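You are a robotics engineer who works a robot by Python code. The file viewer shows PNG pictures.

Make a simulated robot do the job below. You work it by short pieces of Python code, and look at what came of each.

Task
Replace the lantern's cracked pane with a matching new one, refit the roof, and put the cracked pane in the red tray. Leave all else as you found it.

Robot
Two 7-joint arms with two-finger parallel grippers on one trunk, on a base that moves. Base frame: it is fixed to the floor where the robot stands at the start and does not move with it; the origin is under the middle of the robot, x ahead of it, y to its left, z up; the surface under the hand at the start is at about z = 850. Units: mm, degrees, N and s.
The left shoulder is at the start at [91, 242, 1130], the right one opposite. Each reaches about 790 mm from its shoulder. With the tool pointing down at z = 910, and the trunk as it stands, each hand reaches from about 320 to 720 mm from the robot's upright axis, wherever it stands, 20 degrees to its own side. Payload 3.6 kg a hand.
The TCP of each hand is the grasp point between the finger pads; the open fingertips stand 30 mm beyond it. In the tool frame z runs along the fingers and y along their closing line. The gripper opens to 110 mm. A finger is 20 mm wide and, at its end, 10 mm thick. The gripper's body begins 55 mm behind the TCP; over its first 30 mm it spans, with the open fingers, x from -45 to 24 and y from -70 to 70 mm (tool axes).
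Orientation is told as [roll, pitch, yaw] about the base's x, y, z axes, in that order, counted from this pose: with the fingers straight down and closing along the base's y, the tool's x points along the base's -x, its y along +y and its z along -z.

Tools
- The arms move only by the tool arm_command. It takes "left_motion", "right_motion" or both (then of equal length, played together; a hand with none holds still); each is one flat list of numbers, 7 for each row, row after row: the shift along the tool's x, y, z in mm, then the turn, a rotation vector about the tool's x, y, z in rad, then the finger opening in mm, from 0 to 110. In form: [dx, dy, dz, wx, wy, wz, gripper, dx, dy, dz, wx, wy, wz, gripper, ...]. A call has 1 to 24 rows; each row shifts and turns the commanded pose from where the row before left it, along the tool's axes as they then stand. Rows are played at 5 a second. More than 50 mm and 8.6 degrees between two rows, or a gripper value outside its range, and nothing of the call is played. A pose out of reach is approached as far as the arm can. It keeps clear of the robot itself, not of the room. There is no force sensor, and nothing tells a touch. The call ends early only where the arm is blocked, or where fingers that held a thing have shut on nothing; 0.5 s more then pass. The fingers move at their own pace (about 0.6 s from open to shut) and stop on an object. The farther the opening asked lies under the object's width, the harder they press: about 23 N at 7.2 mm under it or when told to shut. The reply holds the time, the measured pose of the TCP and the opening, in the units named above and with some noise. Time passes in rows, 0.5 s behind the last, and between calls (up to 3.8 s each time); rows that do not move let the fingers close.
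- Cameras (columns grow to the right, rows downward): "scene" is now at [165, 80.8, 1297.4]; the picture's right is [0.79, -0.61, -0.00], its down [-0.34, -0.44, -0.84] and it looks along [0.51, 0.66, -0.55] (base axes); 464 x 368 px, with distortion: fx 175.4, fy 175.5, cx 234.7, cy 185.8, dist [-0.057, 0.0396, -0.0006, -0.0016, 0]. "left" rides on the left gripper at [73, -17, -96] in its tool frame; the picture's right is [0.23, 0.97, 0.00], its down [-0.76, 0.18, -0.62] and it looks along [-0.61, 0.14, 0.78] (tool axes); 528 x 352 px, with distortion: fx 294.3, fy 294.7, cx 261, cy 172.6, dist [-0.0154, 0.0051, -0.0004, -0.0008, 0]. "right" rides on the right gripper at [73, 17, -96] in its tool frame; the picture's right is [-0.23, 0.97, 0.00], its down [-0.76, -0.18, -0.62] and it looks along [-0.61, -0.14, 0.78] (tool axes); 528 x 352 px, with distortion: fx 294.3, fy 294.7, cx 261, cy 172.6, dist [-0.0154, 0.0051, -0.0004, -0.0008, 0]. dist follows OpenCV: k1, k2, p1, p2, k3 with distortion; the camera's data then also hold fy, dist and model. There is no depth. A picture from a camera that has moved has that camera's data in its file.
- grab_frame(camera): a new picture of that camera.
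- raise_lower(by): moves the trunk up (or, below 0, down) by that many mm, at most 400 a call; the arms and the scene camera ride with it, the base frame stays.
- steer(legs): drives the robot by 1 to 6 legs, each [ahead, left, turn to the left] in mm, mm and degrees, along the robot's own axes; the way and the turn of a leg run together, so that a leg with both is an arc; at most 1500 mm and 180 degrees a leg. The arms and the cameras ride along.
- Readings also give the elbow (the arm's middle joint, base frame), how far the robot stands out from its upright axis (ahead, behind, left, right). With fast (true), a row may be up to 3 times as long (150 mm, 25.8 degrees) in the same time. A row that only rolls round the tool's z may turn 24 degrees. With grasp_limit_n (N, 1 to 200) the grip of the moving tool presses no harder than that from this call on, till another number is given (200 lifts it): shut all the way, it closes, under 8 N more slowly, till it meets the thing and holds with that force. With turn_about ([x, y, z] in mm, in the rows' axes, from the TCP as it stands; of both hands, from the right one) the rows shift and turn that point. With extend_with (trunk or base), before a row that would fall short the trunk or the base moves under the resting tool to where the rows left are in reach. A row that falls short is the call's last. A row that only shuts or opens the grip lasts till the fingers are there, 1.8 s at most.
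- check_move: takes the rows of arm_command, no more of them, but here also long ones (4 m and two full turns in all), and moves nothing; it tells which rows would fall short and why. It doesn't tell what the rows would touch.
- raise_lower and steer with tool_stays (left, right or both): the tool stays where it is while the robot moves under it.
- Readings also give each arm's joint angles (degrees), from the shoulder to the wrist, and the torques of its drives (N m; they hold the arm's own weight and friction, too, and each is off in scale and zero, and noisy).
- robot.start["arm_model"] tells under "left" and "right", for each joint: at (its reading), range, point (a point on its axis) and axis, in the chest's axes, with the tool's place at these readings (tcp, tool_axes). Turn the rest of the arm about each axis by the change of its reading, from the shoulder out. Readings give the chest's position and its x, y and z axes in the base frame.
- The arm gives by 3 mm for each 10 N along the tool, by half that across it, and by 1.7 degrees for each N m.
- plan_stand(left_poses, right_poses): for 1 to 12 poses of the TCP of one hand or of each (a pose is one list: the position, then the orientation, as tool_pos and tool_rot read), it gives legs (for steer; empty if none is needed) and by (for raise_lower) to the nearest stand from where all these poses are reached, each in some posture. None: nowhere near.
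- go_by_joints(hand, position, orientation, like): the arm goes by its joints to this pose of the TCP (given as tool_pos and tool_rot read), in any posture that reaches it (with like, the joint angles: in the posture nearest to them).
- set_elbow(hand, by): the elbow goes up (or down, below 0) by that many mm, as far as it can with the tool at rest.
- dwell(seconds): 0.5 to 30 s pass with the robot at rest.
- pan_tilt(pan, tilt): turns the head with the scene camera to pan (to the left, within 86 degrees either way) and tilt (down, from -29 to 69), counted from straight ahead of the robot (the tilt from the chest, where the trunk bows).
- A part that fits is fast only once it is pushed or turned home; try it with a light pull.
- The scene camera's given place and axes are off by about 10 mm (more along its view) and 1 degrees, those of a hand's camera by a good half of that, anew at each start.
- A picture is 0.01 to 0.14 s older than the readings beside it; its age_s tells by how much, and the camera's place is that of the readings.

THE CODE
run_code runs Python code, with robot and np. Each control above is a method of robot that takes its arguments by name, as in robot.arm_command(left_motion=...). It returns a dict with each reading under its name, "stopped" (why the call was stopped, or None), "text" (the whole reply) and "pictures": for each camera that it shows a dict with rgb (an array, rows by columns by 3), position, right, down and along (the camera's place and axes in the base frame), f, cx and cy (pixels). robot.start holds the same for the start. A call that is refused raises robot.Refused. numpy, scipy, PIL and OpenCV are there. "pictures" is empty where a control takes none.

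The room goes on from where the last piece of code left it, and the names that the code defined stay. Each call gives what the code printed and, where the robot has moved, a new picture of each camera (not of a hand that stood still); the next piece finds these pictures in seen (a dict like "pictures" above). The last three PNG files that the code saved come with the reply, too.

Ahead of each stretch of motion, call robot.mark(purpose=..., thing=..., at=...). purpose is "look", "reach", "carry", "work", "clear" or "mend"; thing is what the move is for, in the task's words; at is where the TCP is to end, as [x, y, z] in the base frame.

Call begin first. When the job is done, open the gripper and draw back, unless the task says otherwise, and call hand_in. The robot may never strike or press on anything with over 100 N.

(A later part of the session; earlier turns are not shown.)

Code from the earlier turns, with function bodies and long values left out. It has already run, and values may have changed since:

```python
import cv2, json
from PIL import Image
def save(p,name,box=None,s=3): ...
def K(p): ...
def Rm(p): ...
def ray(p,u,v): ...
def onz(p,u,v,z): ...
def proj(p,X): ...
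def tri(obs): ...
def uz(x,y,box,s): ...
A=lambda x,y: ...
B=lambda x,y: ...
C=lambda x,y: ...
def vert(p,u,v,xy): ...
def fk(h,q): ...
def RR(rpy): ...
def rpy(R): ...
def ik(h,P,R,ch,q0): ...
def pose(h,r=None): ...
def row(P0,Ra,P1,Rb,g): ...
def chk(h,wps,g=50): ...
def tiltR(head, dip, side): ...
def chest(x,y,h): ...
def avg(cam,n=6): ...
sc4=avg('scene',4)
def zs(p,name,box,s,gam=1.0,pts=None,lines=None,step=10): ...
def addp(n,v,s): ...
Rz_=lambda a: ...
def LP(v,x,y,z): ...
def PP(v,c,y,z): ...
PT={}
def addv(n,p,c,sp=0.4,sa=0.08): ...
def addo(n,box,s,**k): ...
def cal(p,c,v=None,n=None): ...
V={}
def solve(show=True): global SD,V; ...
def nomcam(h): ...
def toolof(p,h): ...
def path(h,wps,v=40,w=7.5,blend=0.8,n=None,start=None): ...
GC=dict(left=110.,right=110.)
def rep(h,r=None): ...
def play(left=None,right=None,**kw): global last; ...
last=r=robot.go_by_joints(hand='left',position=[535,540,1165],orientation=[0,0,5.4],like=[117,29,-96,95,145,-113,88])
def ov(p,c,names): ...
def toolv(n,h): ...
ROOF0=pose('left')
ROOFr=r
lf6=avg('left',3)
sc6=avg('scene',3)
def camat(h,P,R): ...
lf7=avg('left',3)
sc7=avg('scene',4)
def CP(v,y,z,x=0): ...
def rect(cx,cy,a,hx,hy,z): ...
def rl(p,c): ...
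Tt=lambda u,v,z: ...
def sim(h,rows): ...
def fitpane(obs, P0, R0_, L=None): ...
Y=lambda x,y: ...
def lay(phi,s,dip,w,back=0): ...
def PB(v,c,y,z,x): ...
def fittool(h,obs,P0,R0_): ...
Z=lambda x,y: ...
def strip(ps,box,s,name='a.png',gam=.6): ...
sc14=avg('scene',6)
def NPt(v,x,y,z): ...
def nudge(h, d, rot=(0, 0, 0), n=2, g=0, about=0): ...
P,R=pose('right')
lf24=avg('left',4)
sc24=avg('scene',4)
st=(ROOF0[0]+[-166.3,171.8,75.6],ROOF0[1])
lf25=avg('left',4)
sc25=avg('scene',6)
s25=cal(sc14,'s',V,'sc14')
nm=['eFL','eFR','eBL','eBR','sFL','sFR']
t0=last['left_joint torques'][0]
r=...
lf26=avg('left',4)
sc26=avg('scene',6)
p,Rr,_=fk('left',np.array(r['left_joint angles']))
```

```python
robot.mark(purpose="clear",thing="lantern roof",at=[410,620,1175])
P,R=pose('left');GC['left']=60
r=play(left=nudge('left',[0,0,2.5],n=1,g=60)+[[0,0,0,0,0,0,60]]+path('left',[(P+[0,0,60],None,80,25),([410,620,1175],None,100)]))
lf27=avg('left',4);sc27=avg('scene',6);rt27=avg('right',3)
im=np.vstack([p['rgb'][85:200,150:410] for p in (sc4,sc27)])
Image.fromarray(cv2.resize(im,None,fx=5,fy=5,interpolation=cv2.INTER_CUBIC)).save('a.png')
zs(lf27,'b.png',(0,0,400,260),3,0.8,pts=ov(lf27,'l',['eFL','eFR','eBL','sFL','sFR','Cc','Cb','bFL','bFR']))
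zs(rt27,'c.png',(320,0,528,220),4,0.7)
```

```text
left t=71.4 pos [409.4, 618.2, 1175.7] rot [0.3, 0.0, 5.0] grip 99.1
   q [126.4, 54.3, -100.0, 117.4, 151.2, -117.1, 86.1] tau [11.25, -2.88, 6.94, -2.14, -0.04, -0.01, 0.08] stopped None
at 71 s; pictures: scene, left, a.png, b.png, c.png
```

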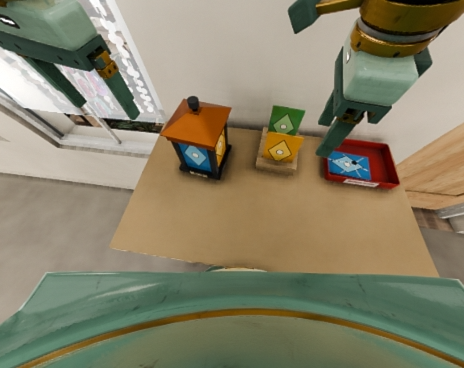

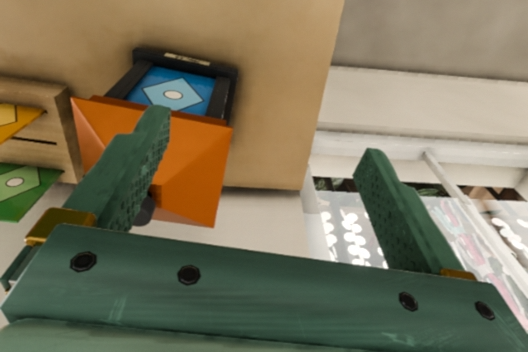

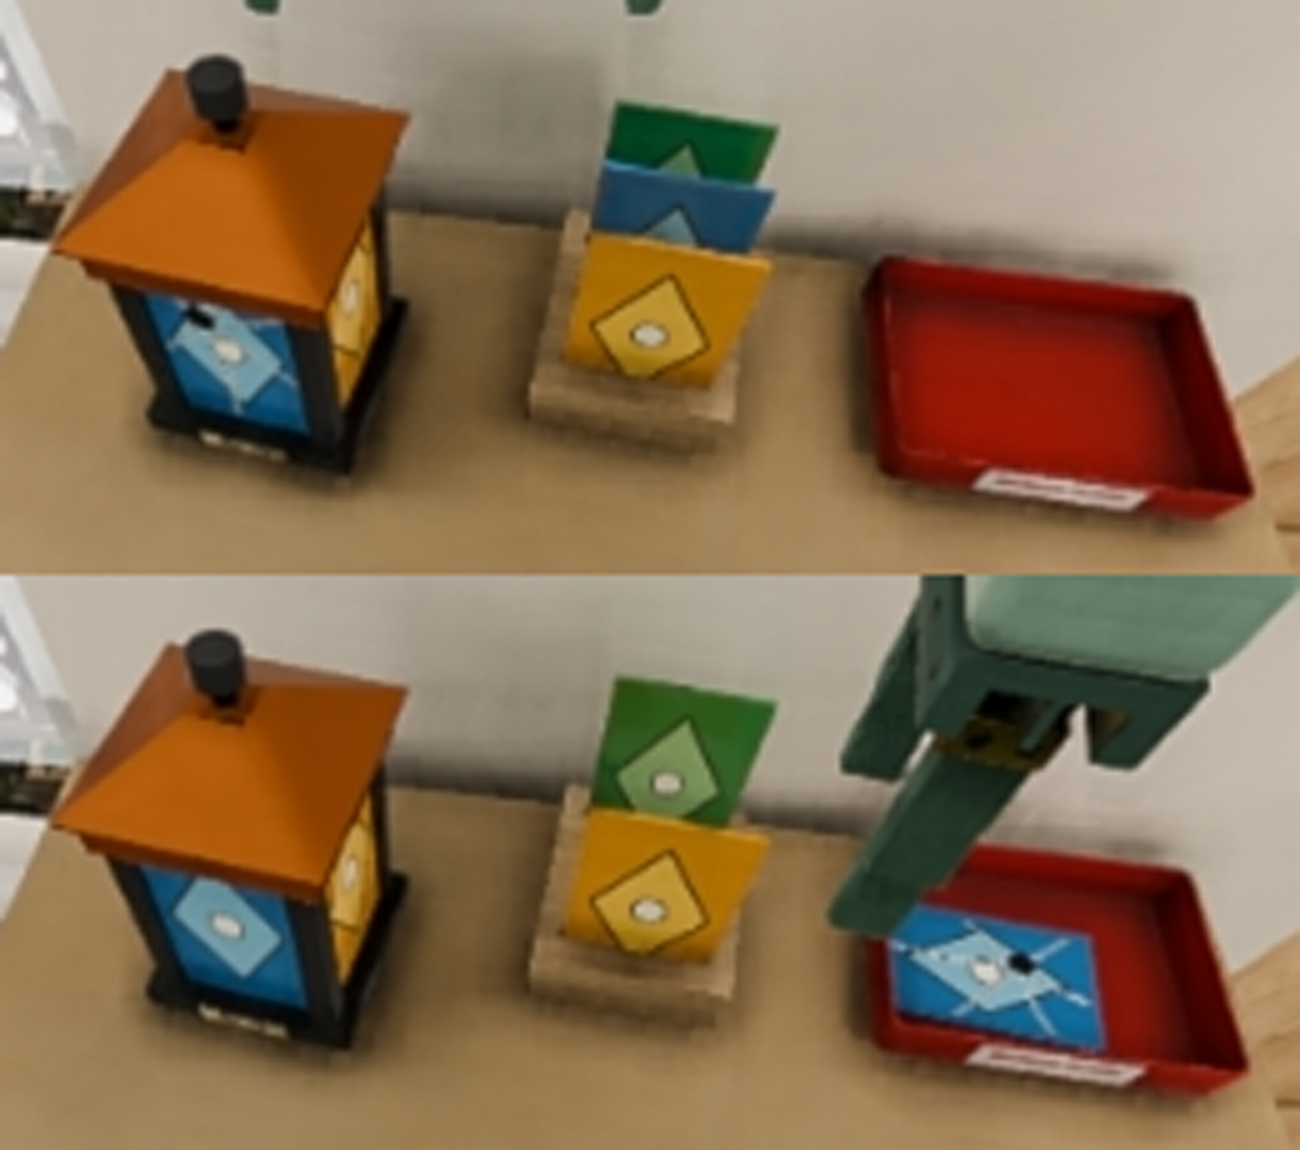

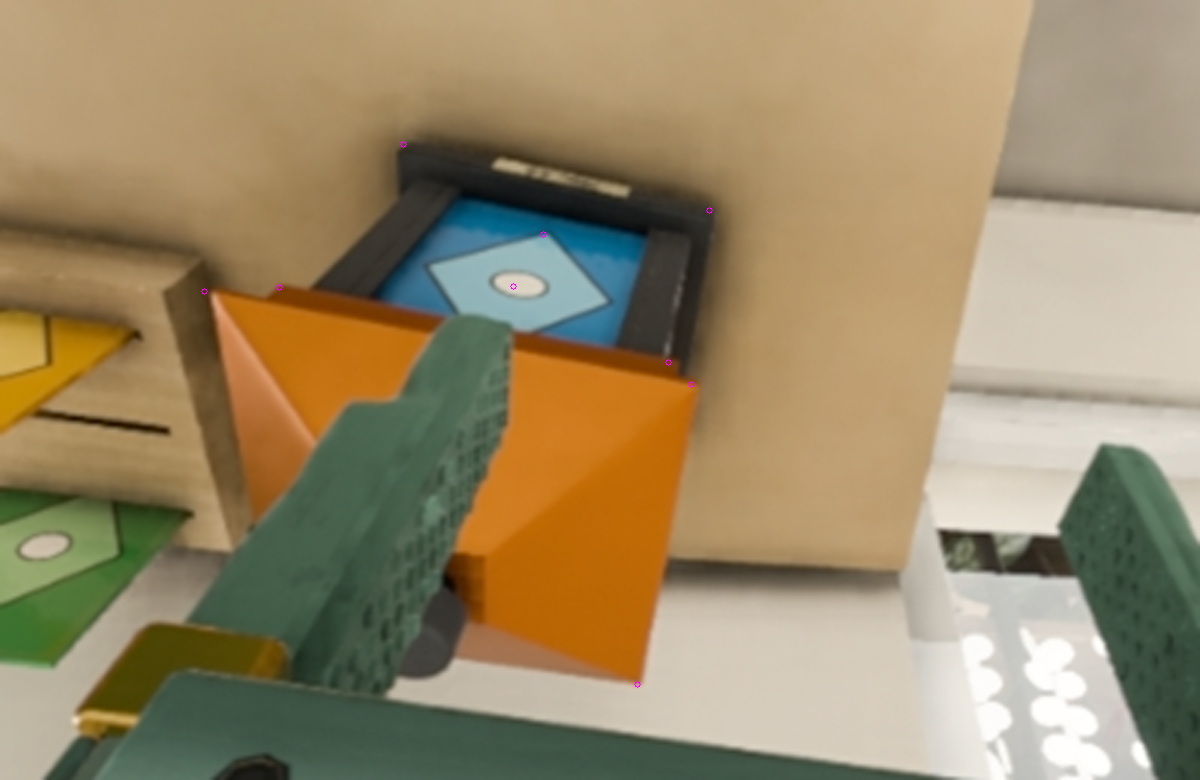

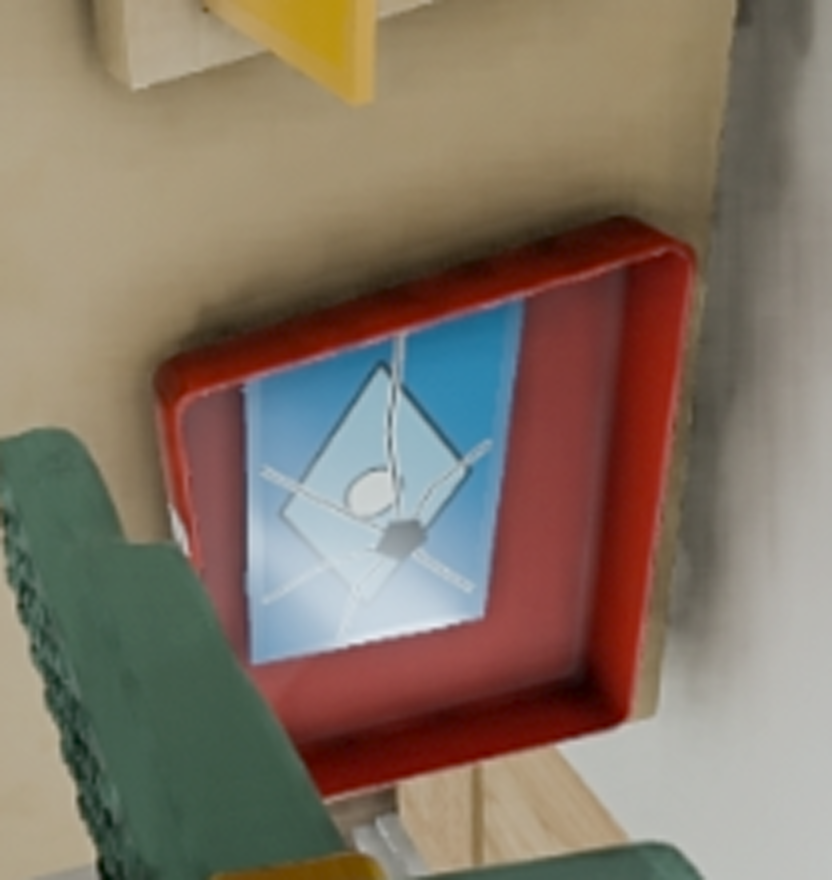

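Request:
hand_in()

```text
Handed in.
```

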